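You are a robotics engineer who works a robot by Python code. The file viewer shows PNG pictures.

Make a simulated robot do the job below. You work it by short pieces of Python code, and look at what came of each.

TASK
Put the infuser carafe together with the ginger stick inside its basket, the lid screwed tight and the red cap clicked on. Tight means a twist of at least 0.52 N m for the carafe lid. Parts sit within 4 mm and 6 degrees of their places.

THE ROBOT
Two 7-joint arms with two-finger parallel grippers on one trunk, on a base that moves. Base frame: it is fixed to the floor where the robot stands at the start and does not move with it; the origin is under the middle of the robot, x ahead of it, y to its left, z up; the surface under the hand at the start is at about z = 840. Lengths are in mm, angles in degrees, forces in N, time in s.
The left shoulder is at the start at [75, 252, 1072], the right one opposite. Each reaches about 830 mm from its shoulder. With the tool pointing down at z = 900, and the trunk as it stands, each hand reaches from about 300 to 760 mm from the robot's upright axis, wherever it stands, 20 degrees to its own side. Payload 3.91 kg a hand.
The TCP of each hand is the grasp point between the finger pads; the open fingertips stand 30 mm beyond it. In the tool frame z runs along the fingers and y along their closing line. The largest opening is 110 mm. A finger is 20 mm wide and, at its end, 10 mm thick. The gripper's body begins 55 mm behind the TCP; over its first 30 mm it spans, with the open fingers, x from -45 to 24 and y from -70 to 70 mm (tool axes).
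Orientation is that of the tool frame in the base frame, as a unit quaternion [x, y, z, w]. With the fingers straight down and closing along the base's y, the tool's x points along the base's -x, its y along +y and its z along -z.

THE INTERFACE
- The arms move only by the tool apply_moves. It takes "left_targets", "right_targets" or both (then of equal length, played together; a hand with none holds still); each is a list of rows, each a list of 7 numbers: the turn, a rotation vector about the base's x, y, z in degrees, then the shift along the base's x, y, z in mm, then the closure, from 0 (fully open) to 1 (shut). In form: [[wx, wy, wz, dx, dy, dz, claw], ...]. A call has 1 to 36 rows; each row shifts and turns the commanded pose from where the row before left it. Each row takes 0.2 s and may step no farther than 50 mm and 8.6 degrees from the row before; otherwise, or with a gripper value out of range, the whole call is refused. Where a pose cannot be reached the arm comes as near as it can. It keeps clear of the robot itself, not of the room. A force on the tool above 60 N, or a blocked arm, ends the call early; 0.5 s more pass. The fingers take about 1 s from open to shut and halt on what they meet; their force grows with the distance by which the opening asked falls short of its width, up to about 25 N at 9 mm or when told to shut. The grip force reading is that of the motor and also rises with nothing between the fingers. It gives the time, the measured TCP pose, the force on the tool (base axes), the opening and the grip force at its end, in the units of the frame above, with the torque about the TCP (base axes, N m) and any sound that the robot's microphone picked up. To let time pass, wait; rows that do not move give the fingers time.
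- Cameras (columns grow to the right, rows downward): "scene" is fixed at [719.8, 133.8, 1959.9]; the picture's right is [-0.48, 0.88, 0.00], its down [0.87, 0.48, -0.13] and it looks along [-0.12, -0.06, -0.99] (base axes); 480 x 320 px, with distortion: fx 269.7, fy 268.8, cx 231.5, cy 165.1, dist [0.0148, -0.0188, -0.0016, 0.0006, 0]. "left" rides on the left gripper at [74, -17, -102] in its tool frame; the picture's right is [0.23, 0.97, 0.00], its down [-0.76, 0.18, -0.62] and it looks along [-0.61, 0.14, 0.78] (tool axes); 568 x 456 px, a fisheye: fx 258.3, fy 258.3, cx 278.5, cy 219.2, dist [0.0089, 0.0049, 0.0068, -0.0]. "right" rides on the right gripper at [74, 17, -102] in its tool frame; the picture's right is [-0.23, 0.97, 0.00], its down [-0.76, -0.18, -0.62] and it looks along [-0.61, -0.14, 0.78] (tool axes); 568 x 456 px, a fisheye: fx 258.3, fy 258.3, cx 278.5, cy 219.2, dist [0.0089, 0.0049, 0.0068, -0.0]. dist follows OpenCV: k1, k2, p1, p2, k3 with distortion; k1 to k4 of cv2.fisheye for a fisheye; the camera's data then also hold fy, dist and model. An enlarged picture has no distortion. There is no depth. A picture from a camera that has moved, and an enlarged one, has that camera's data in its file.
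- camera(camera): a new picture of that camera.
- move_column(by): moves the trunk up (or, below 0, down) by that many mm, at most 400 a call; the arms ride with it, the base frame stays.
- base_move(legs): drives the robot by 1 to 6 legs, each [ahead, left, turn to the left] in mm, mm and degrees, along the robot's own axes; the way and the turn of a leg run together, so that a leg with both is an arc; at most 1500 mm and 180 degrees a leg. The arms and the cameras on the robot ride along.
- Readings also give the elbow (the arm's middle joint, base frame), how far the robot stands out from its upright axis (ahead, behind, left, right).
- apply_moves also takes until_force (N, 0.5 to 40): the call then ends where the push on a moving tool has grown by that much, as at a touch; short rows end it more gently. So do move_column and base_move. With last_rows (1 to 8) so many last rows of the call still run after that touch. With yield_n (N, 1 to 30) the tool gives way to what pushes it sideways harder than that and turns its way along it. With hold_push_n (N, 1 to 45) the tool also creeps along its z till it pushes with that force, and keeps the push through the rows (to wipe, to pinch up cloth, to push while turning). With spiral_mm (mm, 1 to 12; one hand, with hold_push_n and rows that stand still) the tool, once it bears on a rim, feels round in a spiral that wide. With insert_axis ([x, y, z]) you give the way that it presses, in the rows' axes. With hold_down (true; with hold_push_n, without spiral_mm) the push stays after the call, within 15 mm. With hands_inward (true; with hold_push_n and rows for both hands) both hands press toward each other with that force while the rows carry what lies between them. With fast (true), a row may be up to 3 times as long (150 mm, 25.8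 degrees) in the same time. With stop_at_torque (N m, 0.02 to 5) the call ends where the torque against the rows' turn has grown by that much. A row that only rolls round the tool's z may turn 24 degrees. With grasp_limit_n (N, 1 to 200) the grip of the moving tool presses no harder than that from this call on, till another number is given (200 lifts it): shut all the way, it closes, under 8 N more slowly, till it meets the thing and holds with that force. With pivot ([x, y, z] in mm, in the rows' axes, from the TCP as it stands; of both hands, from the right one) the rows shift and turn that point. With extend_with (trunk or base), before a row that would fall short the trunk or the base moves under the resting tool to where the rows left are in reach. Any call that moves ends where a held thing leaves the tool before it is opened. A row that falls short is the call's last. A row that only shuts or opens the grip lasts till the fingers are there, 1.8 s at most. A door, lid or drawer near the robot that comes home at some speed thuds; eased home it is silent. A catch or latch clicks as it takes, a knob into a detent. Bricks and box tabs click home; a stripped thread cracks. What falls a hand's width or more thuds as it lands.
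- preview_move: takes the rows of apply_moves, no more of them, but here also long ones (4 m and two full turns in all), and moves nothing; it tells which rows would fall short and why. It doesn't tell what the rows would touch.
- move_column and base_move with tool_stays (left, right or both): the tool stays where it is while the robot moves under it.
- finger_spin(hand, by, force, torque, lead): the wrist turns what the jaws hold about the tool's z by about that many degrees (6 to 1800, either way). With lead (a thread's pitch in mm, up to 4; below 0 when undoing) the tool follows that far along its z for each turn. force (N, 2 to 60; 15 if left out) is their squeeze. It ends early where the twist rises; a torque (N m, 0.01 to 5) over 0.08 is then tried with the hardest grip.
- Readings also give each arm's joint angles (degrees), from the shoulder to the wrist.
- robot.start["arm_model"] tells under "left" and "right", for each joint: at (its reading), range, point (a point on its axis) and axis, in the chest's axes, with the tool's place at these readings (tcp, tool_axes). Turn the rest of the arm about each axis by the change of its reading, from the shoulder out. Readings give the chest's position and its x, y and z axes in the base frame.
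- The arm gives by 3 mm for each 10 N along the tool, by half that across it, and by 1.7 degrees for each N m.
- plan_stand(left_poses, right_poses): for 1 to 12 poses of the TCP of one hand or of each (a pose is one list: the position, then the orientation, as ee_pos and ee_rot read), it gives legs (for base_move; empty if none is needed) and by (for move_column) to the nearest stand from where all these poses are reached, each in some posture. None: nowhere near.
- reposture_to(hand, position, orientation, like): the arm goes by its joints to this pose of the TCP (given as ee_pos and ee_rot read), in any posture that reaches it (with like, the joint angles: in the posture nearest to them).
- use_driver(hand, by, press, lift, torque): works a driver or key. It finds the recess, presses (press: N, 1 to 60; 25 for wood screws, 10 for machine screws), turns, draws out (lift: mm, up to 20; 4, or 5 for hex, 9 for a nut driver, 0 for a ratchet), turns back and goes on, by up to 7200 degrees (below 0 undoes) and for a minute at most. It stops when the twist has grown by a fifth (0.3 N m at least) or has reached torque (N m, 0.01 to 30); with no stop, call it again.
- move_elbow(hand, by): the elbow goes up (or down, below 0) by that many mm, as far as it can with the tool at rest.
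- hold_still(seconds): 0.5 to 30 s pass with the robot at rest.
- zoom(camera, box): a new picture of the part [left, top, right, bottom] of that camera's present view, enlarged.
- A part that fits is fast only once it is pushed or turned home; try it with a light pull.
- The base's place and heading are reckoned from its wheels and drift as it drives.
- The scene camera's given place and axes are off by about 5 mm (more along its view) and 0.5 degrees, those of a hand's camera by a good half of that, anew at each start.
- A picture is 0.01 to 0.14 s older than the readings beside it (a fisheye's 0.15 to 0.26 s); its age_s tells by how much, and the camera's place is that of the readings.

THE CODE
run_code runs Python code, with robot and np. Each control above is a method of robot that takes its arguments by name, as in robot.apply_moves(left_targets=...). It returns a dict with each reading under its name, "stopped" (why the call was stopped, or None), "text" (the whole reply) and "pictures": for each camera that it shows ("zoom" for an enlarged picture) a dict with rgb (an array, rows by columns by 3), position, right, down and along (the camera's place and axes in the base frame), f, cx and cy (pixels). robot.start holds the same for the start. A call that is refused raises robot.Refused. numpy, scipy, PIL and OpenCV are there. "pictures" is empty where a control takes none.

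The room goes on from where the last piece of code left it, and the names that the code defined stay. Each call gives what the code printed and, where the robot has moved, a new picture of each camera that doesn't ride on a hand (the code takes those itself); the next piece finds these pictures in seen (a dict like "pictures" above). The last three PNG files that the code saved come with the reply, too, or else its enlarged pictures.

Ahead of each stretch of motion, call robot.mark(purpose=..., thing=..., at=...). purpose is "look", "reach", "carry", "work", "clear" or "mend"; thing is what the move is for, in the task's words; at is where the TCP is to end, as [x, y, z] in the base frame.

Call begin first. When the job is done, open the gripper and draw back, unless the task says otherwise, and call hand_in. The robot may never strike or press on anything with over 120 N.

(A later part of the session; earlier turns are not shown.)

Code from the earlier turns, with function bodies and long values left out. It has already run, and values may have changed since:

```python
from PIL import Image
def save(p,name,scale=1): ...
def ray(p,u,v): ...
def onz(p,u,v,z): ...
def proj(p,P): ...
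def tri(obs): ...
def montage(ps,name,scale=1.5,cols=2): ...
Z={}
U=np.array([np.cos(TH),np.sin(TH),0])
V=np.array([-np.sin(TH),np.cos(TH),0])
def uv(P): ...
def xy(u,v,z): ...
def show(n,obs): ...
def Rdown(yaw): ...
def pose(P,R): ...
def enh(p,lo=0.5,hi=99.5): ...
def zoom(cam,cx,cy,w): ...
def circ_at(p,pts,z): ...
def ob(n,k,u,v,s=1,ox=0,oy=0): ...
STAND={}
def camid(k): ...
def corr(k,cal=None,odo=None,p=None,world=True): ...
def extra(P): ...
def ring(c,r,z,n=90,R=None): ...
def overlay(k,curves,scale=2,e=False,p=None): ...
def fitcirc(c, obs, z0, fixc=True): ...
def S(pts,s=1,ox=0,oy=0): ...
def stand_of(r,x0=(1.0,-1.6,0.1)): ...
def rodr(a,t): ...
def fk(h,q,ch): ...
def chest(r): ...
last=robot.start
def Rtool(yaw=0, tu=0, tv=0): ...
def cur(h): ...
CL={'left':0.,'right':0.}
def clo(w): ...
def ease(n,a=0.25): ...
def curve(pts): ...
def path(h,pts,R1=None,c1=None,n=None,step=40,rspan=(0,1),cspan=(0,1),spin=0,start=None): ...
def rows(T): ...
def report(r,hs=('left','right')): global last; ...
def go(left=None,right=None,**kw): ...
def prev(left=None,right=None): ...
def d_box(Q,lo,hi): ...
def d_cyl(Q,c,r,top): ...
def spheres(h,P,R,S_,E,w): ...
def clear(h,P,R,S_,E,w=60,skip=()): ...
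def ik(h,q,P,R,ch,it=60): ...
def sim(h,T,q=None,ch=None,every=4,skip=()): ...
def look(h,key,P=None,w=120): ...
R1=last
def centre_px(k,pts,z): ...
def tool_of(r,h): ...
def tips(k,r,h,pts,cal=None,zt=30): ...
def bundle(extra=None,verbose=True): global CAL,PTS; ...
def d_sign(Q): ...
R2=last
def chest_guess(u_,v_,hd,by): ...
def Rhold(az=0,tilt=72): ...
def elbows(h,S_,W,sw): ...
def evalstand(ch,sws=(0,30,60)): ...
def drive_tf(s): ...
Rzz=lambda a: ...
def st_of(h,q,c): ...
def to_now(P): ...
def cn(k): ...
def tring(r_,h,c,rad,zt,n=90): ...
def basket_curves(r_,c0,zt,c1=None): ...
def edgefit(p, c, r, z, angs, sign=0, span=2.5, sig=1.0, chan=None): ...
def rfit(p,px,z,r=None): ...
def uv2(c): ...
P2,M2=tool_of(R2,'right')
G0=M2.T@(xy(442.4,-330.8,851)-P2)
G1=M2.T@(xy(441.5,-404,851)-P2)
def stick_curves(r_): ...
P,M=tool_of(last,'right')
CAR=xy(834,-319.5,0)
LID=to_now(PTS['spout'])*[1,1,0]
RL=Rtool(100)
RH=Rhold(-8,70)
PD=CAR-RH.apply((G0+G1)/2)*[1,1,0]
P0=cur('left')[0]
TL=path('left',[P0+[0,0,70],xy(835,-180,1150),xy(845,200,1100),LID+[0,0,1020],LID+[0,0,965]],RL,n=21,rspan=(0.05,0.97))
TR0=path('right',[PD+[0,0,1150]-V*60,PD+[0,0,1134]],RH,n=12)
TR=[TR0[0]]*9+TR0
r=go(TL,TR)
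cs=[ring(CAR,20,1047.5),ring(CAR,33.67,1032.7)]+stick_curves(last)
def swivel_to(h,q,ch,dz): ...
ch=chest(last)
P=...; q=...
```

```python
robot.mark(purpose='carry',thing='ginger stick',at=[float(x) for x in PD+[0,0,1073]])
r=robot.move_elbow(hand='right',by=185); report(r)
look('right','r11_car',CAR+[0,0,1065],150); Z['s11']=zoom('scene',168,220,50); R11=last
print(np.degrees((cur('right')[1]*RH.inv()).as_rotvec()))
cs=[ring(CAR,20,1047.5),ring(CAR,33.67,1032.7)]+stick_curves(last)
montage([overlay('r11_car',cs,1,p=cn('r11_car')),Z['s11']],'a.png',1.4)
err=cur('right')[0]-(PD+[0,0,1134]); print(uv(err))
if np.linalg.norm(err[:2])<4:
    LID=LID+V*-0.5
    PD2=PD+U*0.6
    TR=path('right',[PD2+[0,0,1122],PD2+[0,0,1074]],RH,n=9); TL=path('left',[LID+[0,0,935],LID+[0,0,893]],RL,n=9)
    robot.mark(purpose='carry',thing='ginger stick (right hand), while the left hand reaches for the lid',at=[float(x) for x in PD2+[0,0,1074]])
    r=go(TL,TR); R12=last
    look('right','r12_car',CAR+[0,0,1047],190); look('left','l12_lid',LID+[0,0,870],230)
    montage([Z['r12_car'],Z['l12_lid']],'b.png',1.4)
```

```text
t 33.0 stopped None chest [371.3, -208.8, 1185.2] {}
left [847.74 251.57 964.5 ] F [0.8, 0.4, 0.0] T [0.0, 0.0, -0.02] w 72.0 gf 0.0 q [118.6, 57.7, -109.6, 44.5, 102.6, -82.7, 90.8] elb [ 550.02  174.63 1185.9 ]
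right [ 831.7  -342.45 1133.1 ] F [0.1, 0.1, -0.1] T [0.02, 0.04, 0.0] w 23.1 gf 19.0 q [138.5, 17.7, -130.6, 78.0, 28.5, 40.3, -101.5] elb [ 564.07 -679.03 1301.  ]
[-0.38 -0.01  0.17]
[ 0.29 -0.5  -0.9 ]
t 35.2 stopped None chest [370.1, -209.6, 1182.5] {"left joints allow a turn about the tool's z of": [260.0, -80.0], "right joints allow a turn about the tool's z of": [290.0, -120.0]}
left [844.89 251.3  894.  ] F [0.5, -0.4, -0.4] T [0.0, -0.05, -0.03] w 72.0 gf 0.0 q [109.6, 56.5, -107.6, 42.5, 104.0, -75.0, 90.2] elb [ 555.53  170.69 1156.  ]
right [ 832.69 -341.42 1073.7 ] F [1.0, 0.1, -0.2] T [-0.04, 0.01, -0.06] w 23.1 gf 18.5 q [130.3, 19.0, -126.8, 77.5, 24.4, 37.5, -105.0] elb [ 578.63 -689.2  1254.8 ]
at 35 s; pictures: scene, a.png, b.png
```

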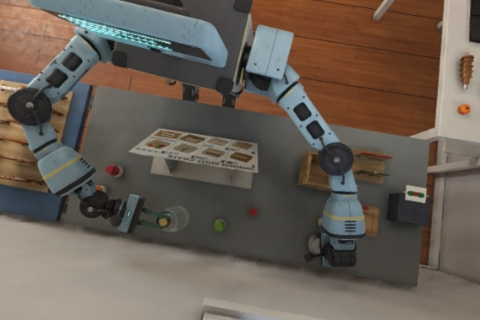

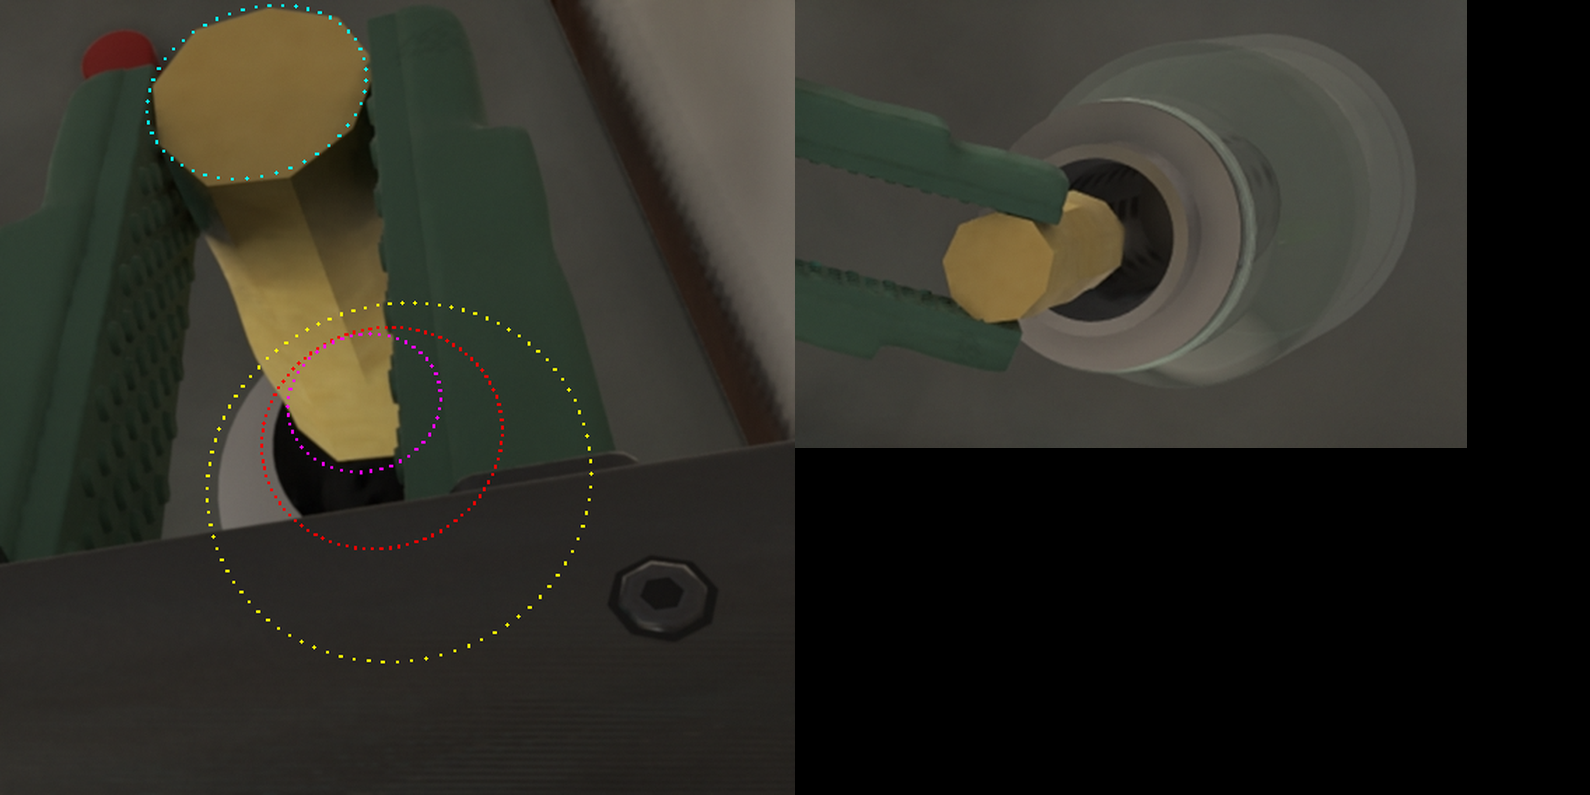

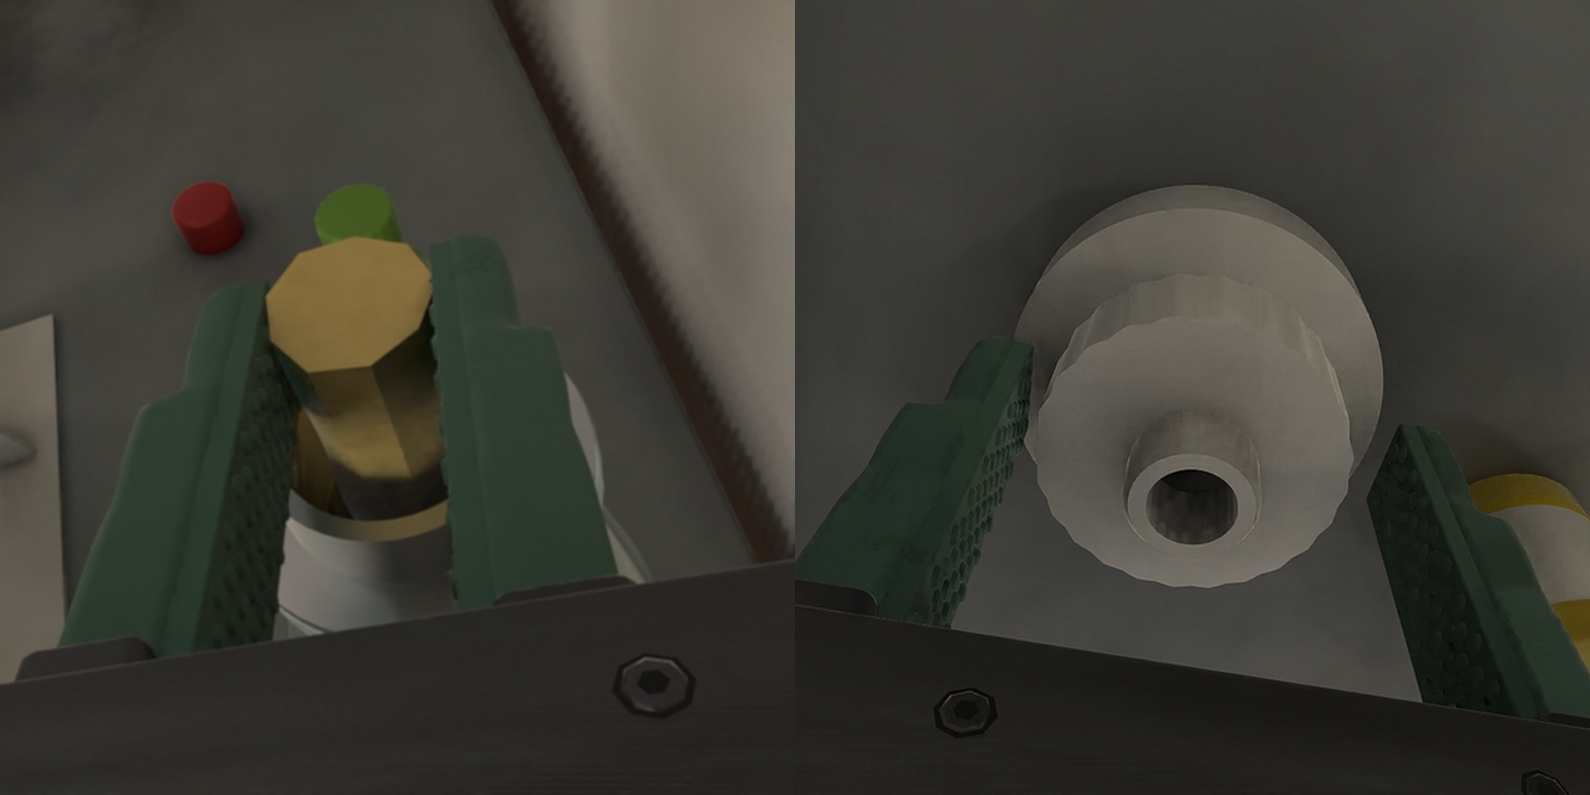

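```python
CT={}
for h,k in (('left','l1_bas'),('right','r1_gin')):
    P,M=tool_of(R1,h); p=cn(k); CT[k[0]]=dict(position=M.T@(p['position']-P),right=M.T@p['right'],down=M.T@p['down'],along=M.T@p['along'])
print(CT)
def ct(k): p=dict(Z[k]); p.update(CT[k[0]]); return p
p=ct('l12_lid')
sp=S([(1146,507),(1238,507),(1192,469),(1192,545)],1.4,795); kn=S([(1037,450),(1351,450),(1194,316),(1194,587)],1.4,795); sk=S([(1383,375),(1196,208),(1016,335),(1330,262),(1060,262)],1.4,795)
for n,pts,zs in (('spout',sp,(0,2,4)),('knob',kn,(12,14,16)),('skirt',sk,(36,38,40))):
    for z in zs: print(n,z,circ_at(p,pts,z))
print('tips',[onz(p,a,b,z) for a,b in S([(1033,343),(1402,425),(1366,500)],1.4,795) for z in (30,32)])
print(circ_at(cn('l10_lid'),S([(497,675),(624,675),(560,615),(560,736)],2),892))
```

```text
{'l': {'position': array([  72.64,  -16.1 , -100.23]), 'right': array([0.23, 0.97, 0.  ]), 'down': array([-0.76,  0.18, -0.62]), 'along': array([-0.61,  0.14,  0.78])}, 'r': {'position': array([  71.54,   19.43, -100.46]), 'right': array([-0.23,  0.97,  0.  ]), 'down': array([-0.76, -0.17, -0.62]), 'along': array([-0.61, -0.14,  0.78])}}
spout 0 (array([ 0.86, -3.54]), np.float64(7.852373238145515))
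spout 2 (array([-0.57, -3.28]), np.float64(8.009066450885019))
spout 4 (array([-2.  , -3.03]), np.float64(8.165759663624527))
knob 12 (array([ 0.87, -3.43]), np.float64(28.533075276076016))
knob 14 (array([-0.41, -3.21]), np.float64(29.04156804842929))
knob 16 (array([-1.69, -2.98]), np.float64(29.55006082078261))
skirt 36 (array([ 1.39, -3.52]), np.float64(38.08929055346128))
skirt 38 (array([ 0.34, -3.33]), np.float64(38.64849757978146))
skirt 40 (array([-0.7 , -3.15]), np.float64(39.2077046061016))
tips [array([  9.99, -36.77,  30.  ]), array([  9.03, -37.09,  32.  ]), array([ 9.47, 37.15, 30.  ]), array([ 8.5 , 37.97, 32.  ]), array([-9.69, 36.62, 30.  ]), array([-10.95,  37.43,  32.  ])]
(array([717.27, 516.22]), np.float64(7.976246038553855))
at 35 s; pictures: none, as the robot has not moved
```

```python
robot.mark(purpose='clear',thing='ginger stick (right hand lets go), while the left hand grips the lid',at=[float(x) for x in cur('right')[0]])
d=RL.apply([-0.3,-3.0,1.5])
r=go([[0,0,0,*map(float,d),clo(72)],[0]*6+[clo(72)],[0]*6+[1]],[[0,0,0,0,0,-2,1],[0]*6+[clo(40)],[0]*6+[clo(40)]],grasp_limit_n=200); R13=last
look('right','r13_car',CAR+[0,0,1047],190); look('left','l13_lid',LID+[0,0,870],230); Z['s13']=zoom('scene',168,220,50)
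montage([enh(Z['r13_car']),Z['l13_lid']],'b.png',1.4); Image.fromarray(enh(Z['s13'])).resize((960,640)).save('c.png')
```

```text
t 36.8 stopped None chest [370.1, -209.6, 1182.4] {'left_mean force': [0.15, 0.11, 0.2], 'right_mean force': [0.07, 0.08, 0.15], "left joints allow a turn about the tool's z of": [260.0, -80.0], "right joints allow a turn about the tool's z of": [290.0, -120.0]}
left [846.89 251.55 892.9 ] F [0.2, 0.7, 0.2] T [-0.01, 0.01, 0.02] w 56.1 gf 24.8 q [109.0, 55.4, -107.3, 40.2, 104.4, -75.3, 89.1] elb [ 561.4   165.36 1153.7 ]
right [ 831.86 -341.98 1071.5 ] F [-0.6, 0.5, -0.8] T [0.01, -0.02, -0.01] w 40.1 gf 0.2 q [130.1, 19.3, -126.7, 78.0, 24.5, 36.7, -105.3] elb [ 578.14 -689.99 1255.  ]
at 37 s; pictures: scene, b.png, c.png
```

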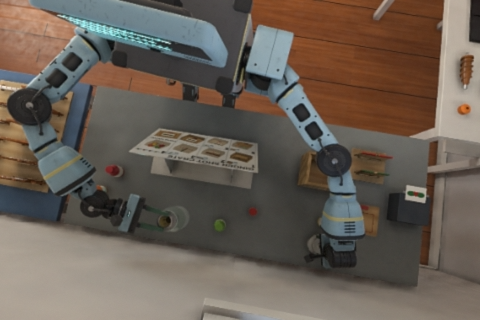

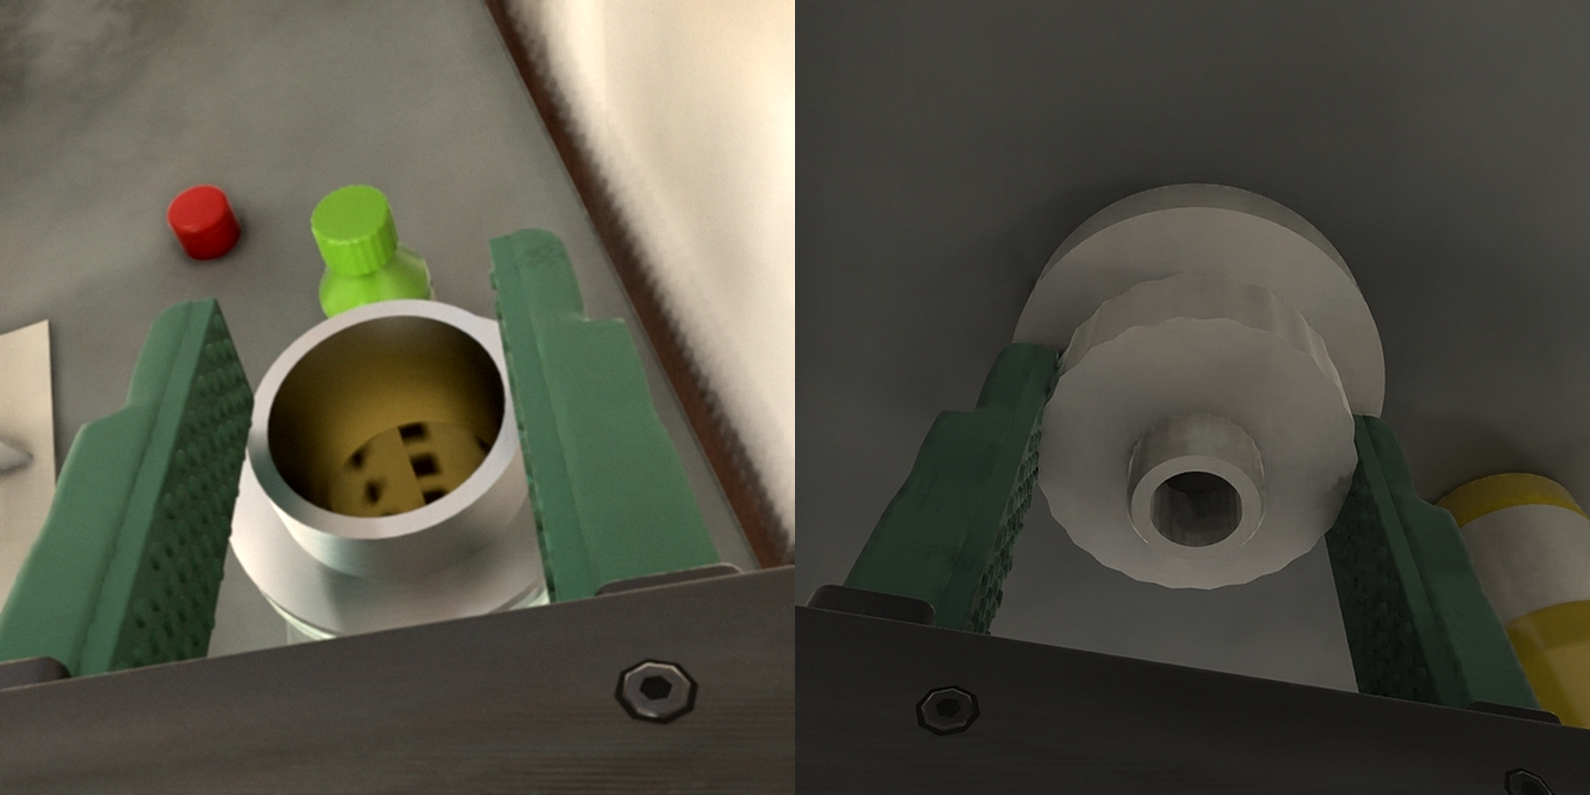

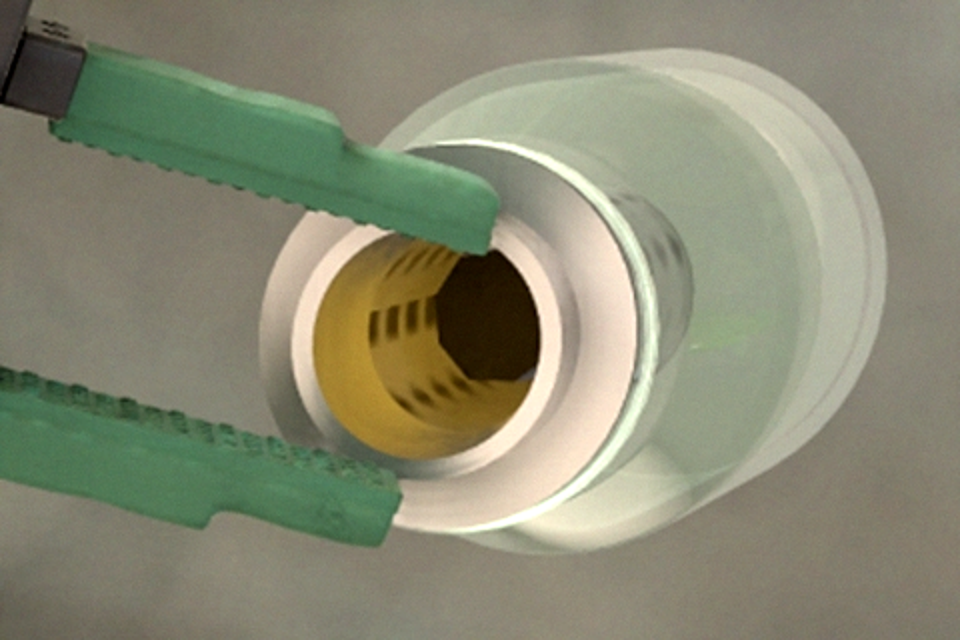

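```python
CAR=xy(834.6,-319.8,0)
RHo=Rhold(-5,74); PH=CAR+[0,0,935]-RHo.apply([0,0,18])
P0=cur('left')[0]; Pr=cur('right')[0]; hz=RHo.apply([0,0,1])*[1,1,0]; hz/=np.linalg.norm(hz)
TL=path('left',[P0+[0,0,150],xy(842,80,1150),CAR+[0,0,1160]+V*40,CAR+[0,0,1135]],RL,n=22)
TR0=path('right',[Pr-hz*22+[0,0,6],Pr-hz*22-[0,0,40],PH-hz*10+[0,0,10],PH],RHo,n=20)
TR=[(P,R,c_) for (P,R,_),c_ in zip(TR0,[clo(40)]+[0.]*20)]; TR=TR+[TR[-1]]*2
print(np.linalg.norm(np.array(rows(TL))[:,3:6],axis=1).max()); print([round(t[0][2]) for t in TR])
sim('left',TL); sim('right',TR,skip=[('fing','carafe')]); prev(TL,TR)
```

```text
42.01113567280568
[1072, 1072, 1073, 1073, 1069, 1061, 1051, 1041, 1032, 1022, 1012, 1003, 993, 984, 974, 965, 956, 949, 944, 941, 940, 940, 940]
0 [847. 252. 893.] q [ 109.   56. -107.   40.  104.  -75.   89.] e0.000 elb [ 558.  165. 1153.] [(13, 'body', 'yellow'), (25, 'fing', 'table')]
4 [847. 245. 967.] q [ 119.   58. -108.   47.  101.  -83.   93.] e0.000 elb [ 547.  177. 1187.] [(57, 'fing', 'yellow'), (87, 'body', 'yellow')]
8 [ 844.  160. 1100.] q [ 135.   58. -106.   61.   99.  -98.  109.] e0.000 elb [ 539.  175. 1243.] [(170, 'fing', 'yellow'), (185, 'upper', 'sign')]
12 [ 840.   -0. 1148.] q [ 138.   48. -103.   74.  105. -100.  132.] e0.000 elb [ 569.  132. 1274.] [(169, 'upper', 'sign'), (174, 'fore', 'sign')]
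16 [ 837. -168. 1156.] q [ 137.   30. -100.   73.  110.  -98.  149.] e0.000 elb [ 615.   40. 1294.] [(134, 'upper', 'sign'), (139, 'fing', 'carafe')]
20 [ 835. -300. 1143.] q [134.  11. -99.  61. 111. -96. 155.] e0.000 elb [ 636.  -67. 1292.] [(84, 'fing', 'carafe'), (116, 'upper', 'sign')]
22 [ 835. -320. 1135.] q [ 133.    8. -100.   58.  111.  -95.  155.] e0.000 elb [ 638.  -85. 1287.] [(75, 'fing', 'carafe'), (111, 'upper', 'sign')]
0 [ 832. -342. 1072.] q [ 130.   19. -127.   78.   25.   37. -105.] e0.000 elb [ 577. -689. 1253.] [(54, 'body', 'carafe'), (90, 'fore', 'sign')]
4 [ 830. -360. 1069.] q [ 130.   21. -127.   78.   24.   39. -106.] e0.000 elb [ 573. -701. 1251.] [(70, 'body', 'carafe'), (99, 'fore', 'sign')]
8 [ 830. -362. 1032.] q [ 124.   21. -126.   76.   24.   40. -110.] e0.001 elb [ 579. -701. 1222.] [(60, 'body', 'carafe'), (91, 'fore', 'sign')]
12 [ 831. -356.  993.] q [ 119.   20. -125.   72.   24.   41. -114.] e0.001 elb [ 586. -693. 1191.] [(43, 'body', 'carafe'), (78, 'cam', 'carafe')]
16 [ 832. -346.  956.] q [ 113.   17. -124.   67.   24.   43. -117.] e0.001 elb [ 591. -678. 1159.] [(28, 'body', 'carafe'), (50, 'cam', 'carafe')]
20 [ 833. -337.  940.] q [ 110.   15. -123.   64.   24.   44. -119.] e0.000 elb [ 593. -667. 1145.] [(16, 'body', 'carafe'), (36, 'cam', 'carafe')]
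22 [ 833. -337.  940.] q [ 110.   15. -123.   64.   24.   44. -119.] e0.000 elb [ 593. -667. 1145.] [(16, 'body', 'carafe'), (36, 'cam', 'carafe')]
every row is in reach
at 37 s; pictures: scene
```

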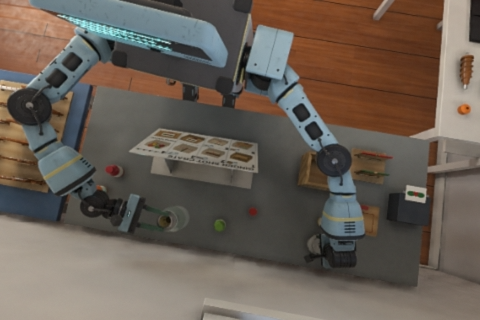

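```python
robot.mark(purpose='carry',thing='lid (left hand), while the right hand reaches for the carafe',at=[float(x) for x in CAR+[0,0,1075]])
r=go(TL,TR); R14=last
look('right','r14'); look('left','l14_car',CAR+[0,0,1055],170); Z['s14']=zoom('scene',165,218,75)
Z['r14_z']=zoom('right',278,170,300); STAND['r14_z']=1
cs=[ring(CAR,20,1047.5),ring(CAR,33.67,1032.7),ring(CAR,34.3,1022),ring(CAR,47.7,941),ring(CAR,45.3,840)]
Image.fromarray(overlay('r14',cs,2.4,True,p=cn('r14'))).save('a.png'); Image.fromarray(overlay('l14_car',cs,2,True,p=cn('l14_car'))).save('b.png'); save(Z['s14'],'c.png',2)
```

```text
t 41.7 stopped None chest [370.7, -208.7, 1185.2] {"left joints allow a turn about the tool's z of": [330.0, -20.0], "right joints allow a turn about the tool's z of": [300.0, -90.0]}
left [ 835.45 -318.97 1134.4 ] F [-0.4, 0.5, -0.5] T [0.01, 0.0, 0.02] w 56.1 gf 25.0 q [132.2, 8.1, -98.9, 58.7, 109.6, -95.1, 155.8] elb [ 638.95  -81.83 1285.3 ]
right [ 832.63 -336.74  940.6 ] F [0.2, 0.3, -0.7] T [-0.01, 0.02, -0.01] w 110.0 gf 0.1 q [109.6, 15.4, -122.7, 63.8, 22.8, 43.6, -118.7] elb [ 590.99 -667.46 1142.6 ]
at 42 s; pictures: scene, a.png, b.png, c.png
```

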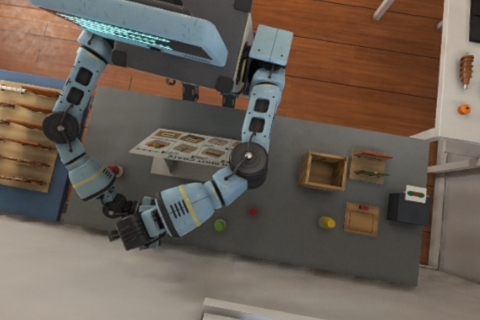

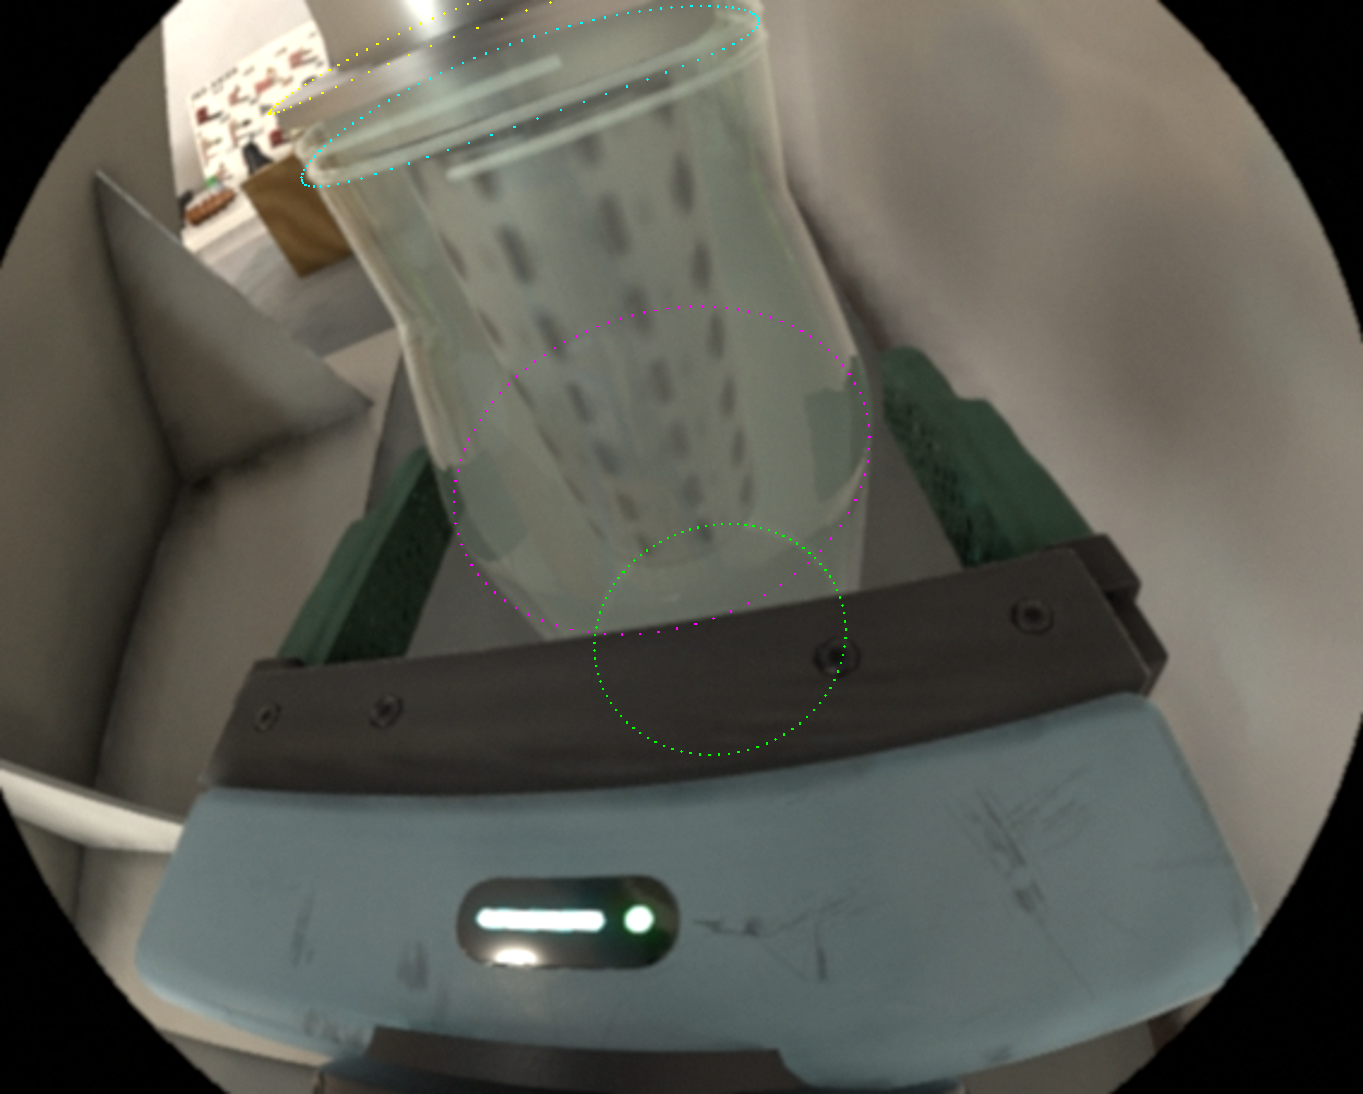

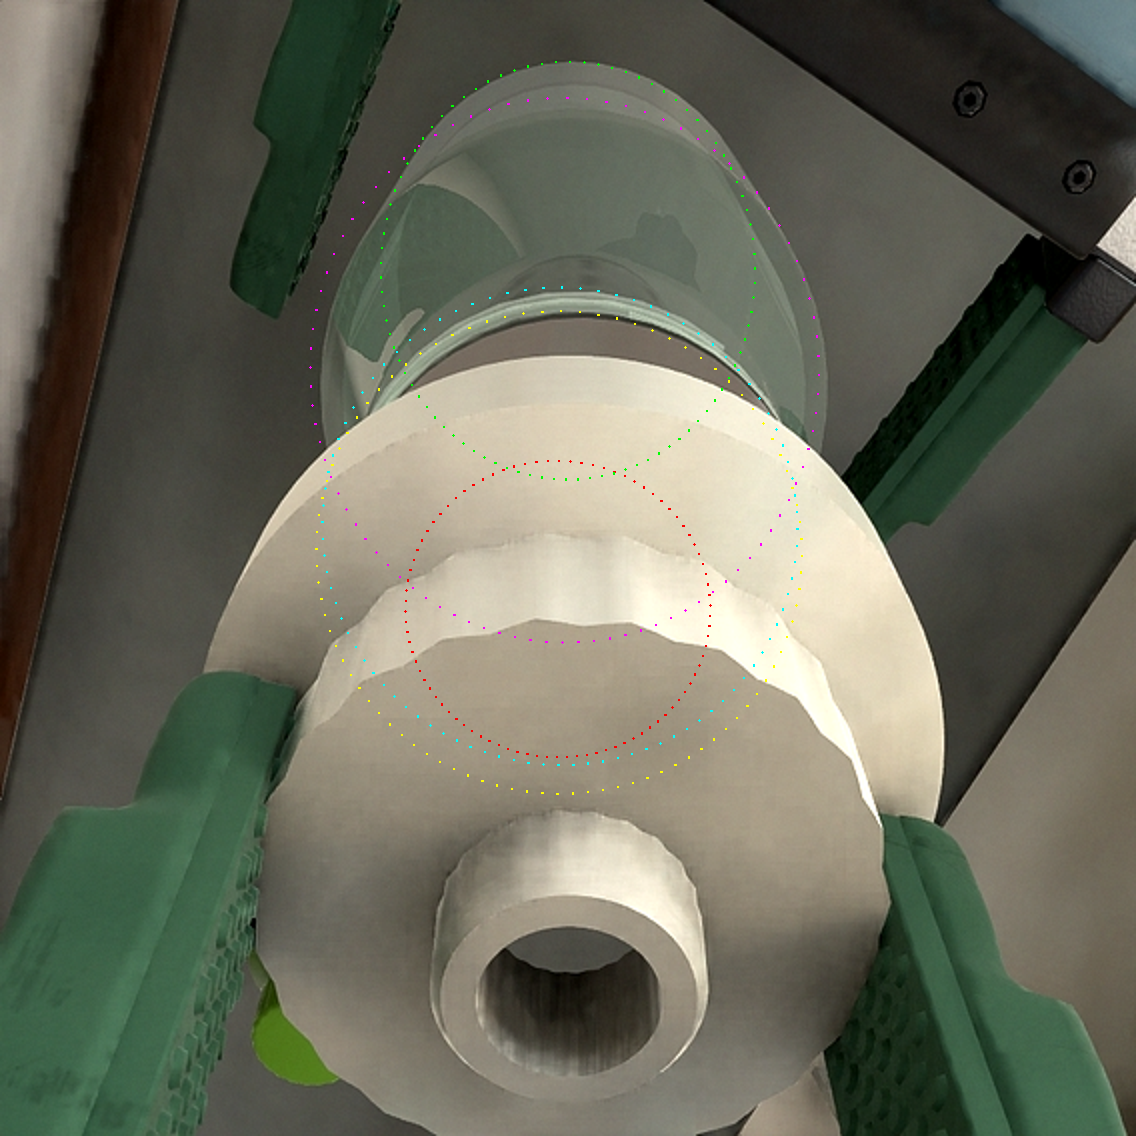

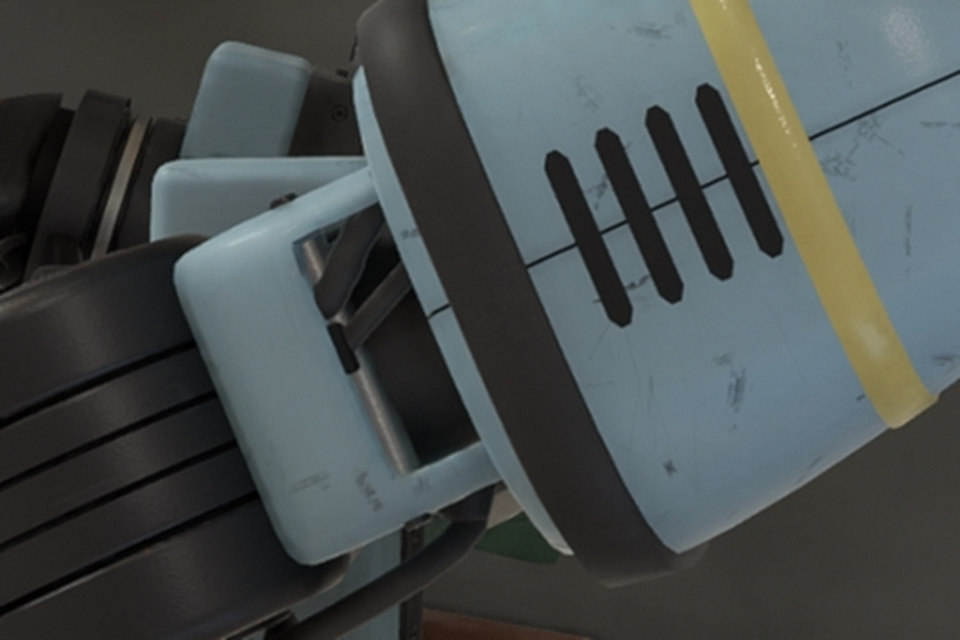

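```python
def tool_from_pic(k):
    p=cn(k); c=CT[k[0]]; Mw=np.stack([p['right'],p['down'],p['along']],1); Mt=np.stack([c['right'],c['down'],c['along']],1); M=Mw@Mt.T
    return p['position']-M@c['position'],M
P,M=tool_from_pic('r14'); print(uv(P),M.T@(CAR+[0,0,935]-P))
p=cn('r14')
def azim(p,a,b): o,d=ray(p,a,b); return np.arctan2(d@V,d@U)
for n,(l_,r_) in dict(bulge=S([(462,540),(870,445)],2.4),neck=S([(380,280),(778,140)],2.4)).items():
    a1,a2=azim(p,*l_),azim(p,*r_); o=uv(p['position']); D=np.linalg.norm((uv(CAR)-o)[:2]); am=(a1+a2)/2; c_=xy(o[0]+D*np.cos(am),o[1]+D*np.sin(am),935)
    print(n,uv(c_),D*np.sin(abs(a1-a2)/2),M.T@(c_-P))
p=ct('l14_car'); sp=S([(476,1000),(661,1000),(568,927),(568,1076)],2)
for z in (-1,0,1,2): print(z,circ_at(p,sp,z))
p=ct('l13_lid'); sp=S([(1150,509),(1242,509),(1196,471),(1196,547)],1.4,795)
for z in (0,1,2): print(z,circ_at(p,sp,z))
P,M=tool_from_pic('l14_car'); print(uv(P),uv(M[:,2]),uv(cur('left')[1].apply([0,0,1]))*57.3)
```

```text
[ 833.74 -339.17  940.77] [-0.13 -0.83 20.21]
bulge [ 835.84 -319.66  935.  ] 46.710140984930995 [-0.07  0.39 20.45]
neck [ 835.98 -319.65  935.  ] 33.13872527109918 [-0.06  0.53 20.47]
-1 (array([1.46, 0.  ]), np.float64(7.825124082551279))
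0 (array([0.74, 0.16]), np.float64(7.9039856488063105))
1 (array([0.03, 0.33]), np.float64(7.982847215061341))
2 (array([-0.69,  0.49]), np.float64(8.061708781316364))
0 (array([0.73, 0.2 ]), np.float64(7.894535855296668))
1 (array([0.01, 0.36]), np.float64(7.973303136775625))
2 (array([-0.71,  0.53]), np.float64(8.052070418254583))
[ 832.93 -319.9  1132.87] [ 0.  0. -1.] [  0.16  -0.01 -57.3 ]
at 42 s; pictures: none, as the robot has not moved
```

```python
robot.mark(purpose='reach',thing='carafe',at=[float(x) for x in PH])
r=go(right=[[0]*6+[1]],grasp_limit_n=200); R15=last
look('left','l15_car',CAR+[0,0,1020],120); look('right','r15')
cs=[ring(CAR,20,1047.5),ring(CAR,33.67,1032.7),ring(CAR,34.3,1022),ring(CAR,47.7,941),ring(CAR,45.3,840)]
Image.fromarray(overlay('r15',cs,2,True,p=cn('r15'))).save('a.png')
P,M=tool_from_pic('l15_car'); print(uv(P))
cs=[ring([0,0.3],33.67,P[2]-1032.7),ring([0,0.3],47.7,P[2]-941),ring([0,0.3],39,55.5),ring([0,0.3],39,38.5)]
Image.fromarray(overlay('l15_car',cs,2.4,True,p=ct('l15_car'))).save('b.png')
```

```text
t 42.7 stopped None chest [370.7, -208.8, 1185.2] {'left_mean force': [-0.08, 0.21, -0.31], 'right_mean force': [0.14, -0.02, 0.27], "right joints allow a turn about the tool's z of": [300.0, -90.0]}
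left [ 835.49 -318.56 1134.3 ] F [0.6, -1.2, -0.6] T [0.01, -0.01, 0.01] w 56.1 gf 25.1 q [132.2, 8.1, -98.9, 58.7, 109.6, -95.2, 155.8] elb [ 638.95  -81.83 1285.3 ]
right [ 833.01 -336.87  940.6 ] F [-0.3, -0.6, 0.2] T [0.0, 0.0, 0.01] w 92.7 gf 24.6 q [109.6, 15.4, -122.7, 63.7, 22.8, 43.6, -118.6] elb [ 594.55 -668.49 1146.3 ]
[ 832.99 -319.53 1132.89]
at 43 s; pictures: scene, a.png, b.png
```

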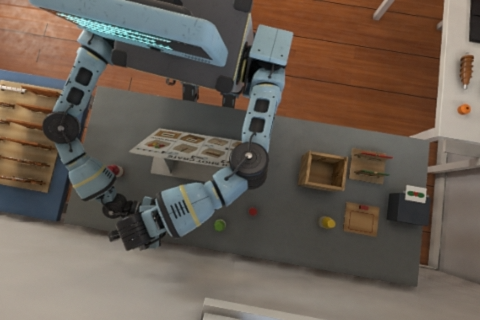

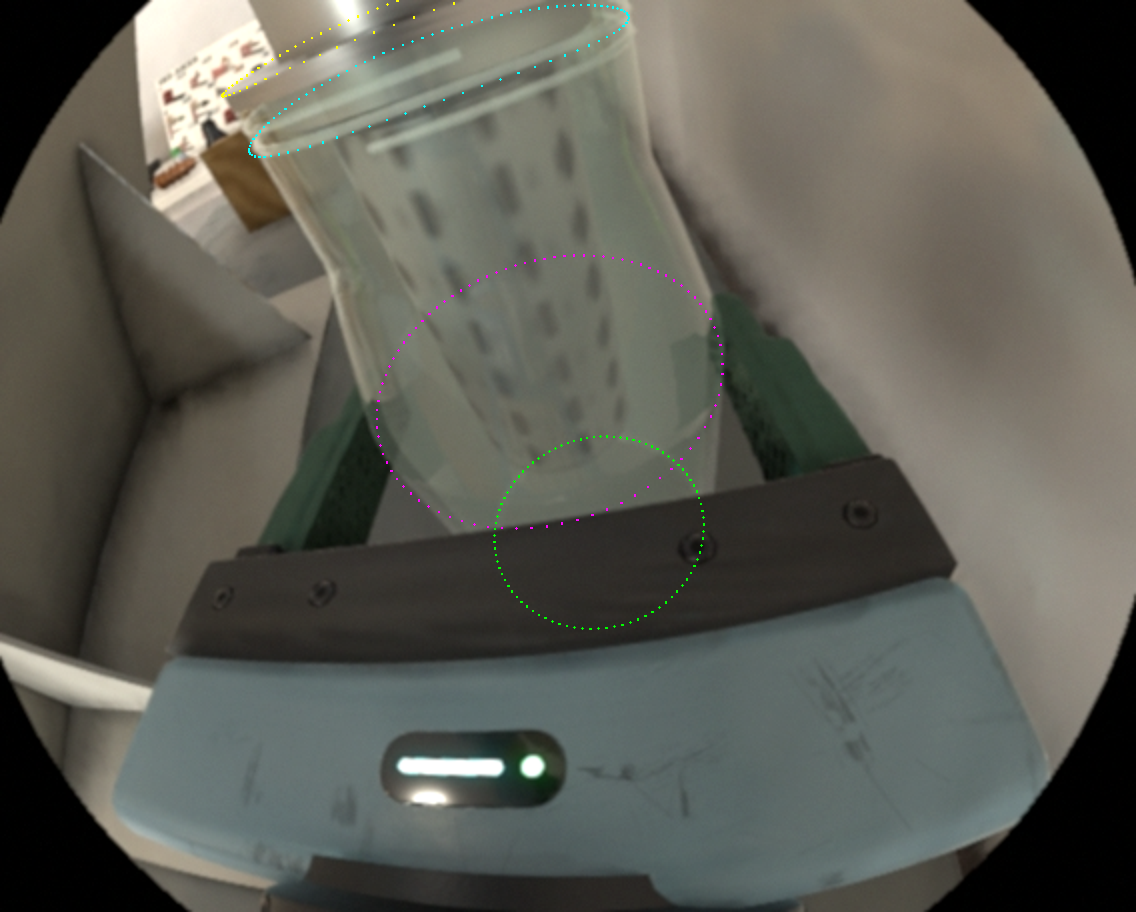

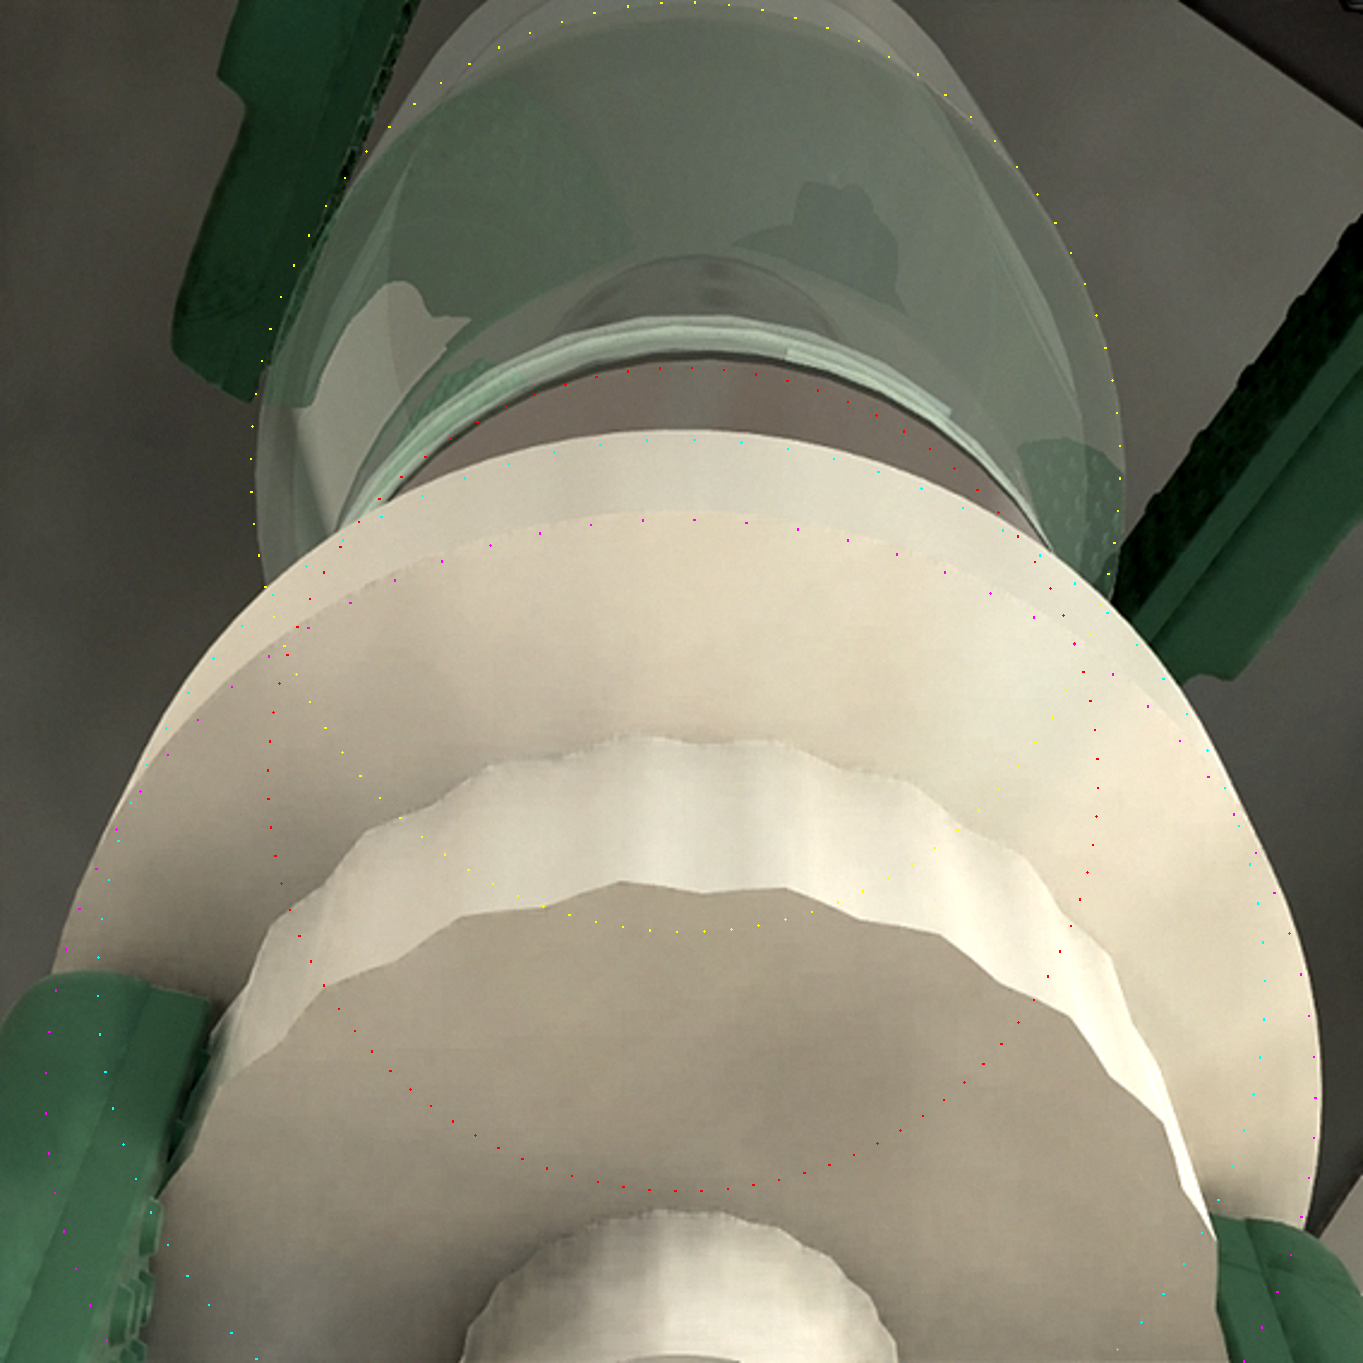

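```python
robot.mark(purpose='carry',thing='lid',at=[float(x) for x in CAR+[0,0,1076]])
P0=cur('left')[0]
TL=path('left',[P0+RL.apply([0,0.7,41])],RL,n=5)
r=go(TL); R16=last
def lidlook(n):
    look('left',f'l{n}_car',CAR+[0,0,1000],150); look('right',f'r{n}'); Z[f'r{n}_z']=zoom('right',215,90,180); STAND[f'r{n}_z']=1
    P,M=tool_from_pic(f'l{n}_car'); print(uv(P),uv(M[:,2])*57.3); zz=(P[2]+cur('left')[0][2])/2
    cs=[ring([0,0.3],33.67,zz-1032.7),ring([0,0.3],47.2,zz-941),ring([0,0.3],39.5,55.5),ring([0,0.3],39.5,38.5),ring([0,0.3],45.3,zz-840)]
    Image.fromarray(overlay(f'l{n}_car',cs,2,True,p=ct(f'l{n}_car'))).save('b.png')
    p=cn('r15'); p['rgb']=Z[f'r{n}']['rgb']
    cs=[ring(CAR,39.3,zz-55.5),ring(CAR,33.67,1032.7),ring(CAR,34.3,1022)]
    Image.fromarray(overlay(f'r{n}',cs,4,True,p=p)[:600,200:1600]).save('a.png')
lidlook(16)
```

```text
t 44.2 stopped None chest [370.7, -208.7, 1185.0] {"left joints allow a turn about the tool's z of": [330.0, -20.0]}
left [ 834.92 -318.37 1093.5 ] F [0.1, 0.3, -1.0] T [-0.02, 0.0, 0.03] w 56.1 gf 24.9 q [129.7, 9.4, -101.2, 62.4, 108.7, -90.7, 156.9] elb [ 644.01  -77.35 1270.5 ]
right [ 833.01 -336.87  940.6 ] F [-0.6, 0.6, 0.4] T [0.04, 0.0, 0.01] w 92.7 gf 24.8 q [109.7, 15.4, -122.7, 63.8, 22.8, 43.6, -118.6] elb [ 594.55 -668.49 1146.3 ]
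[ 833.27 -320.52 1093.89] [  0.08   0.14 -57.3 ]
at 44 s; pictures: scene, b.png, a.png
```

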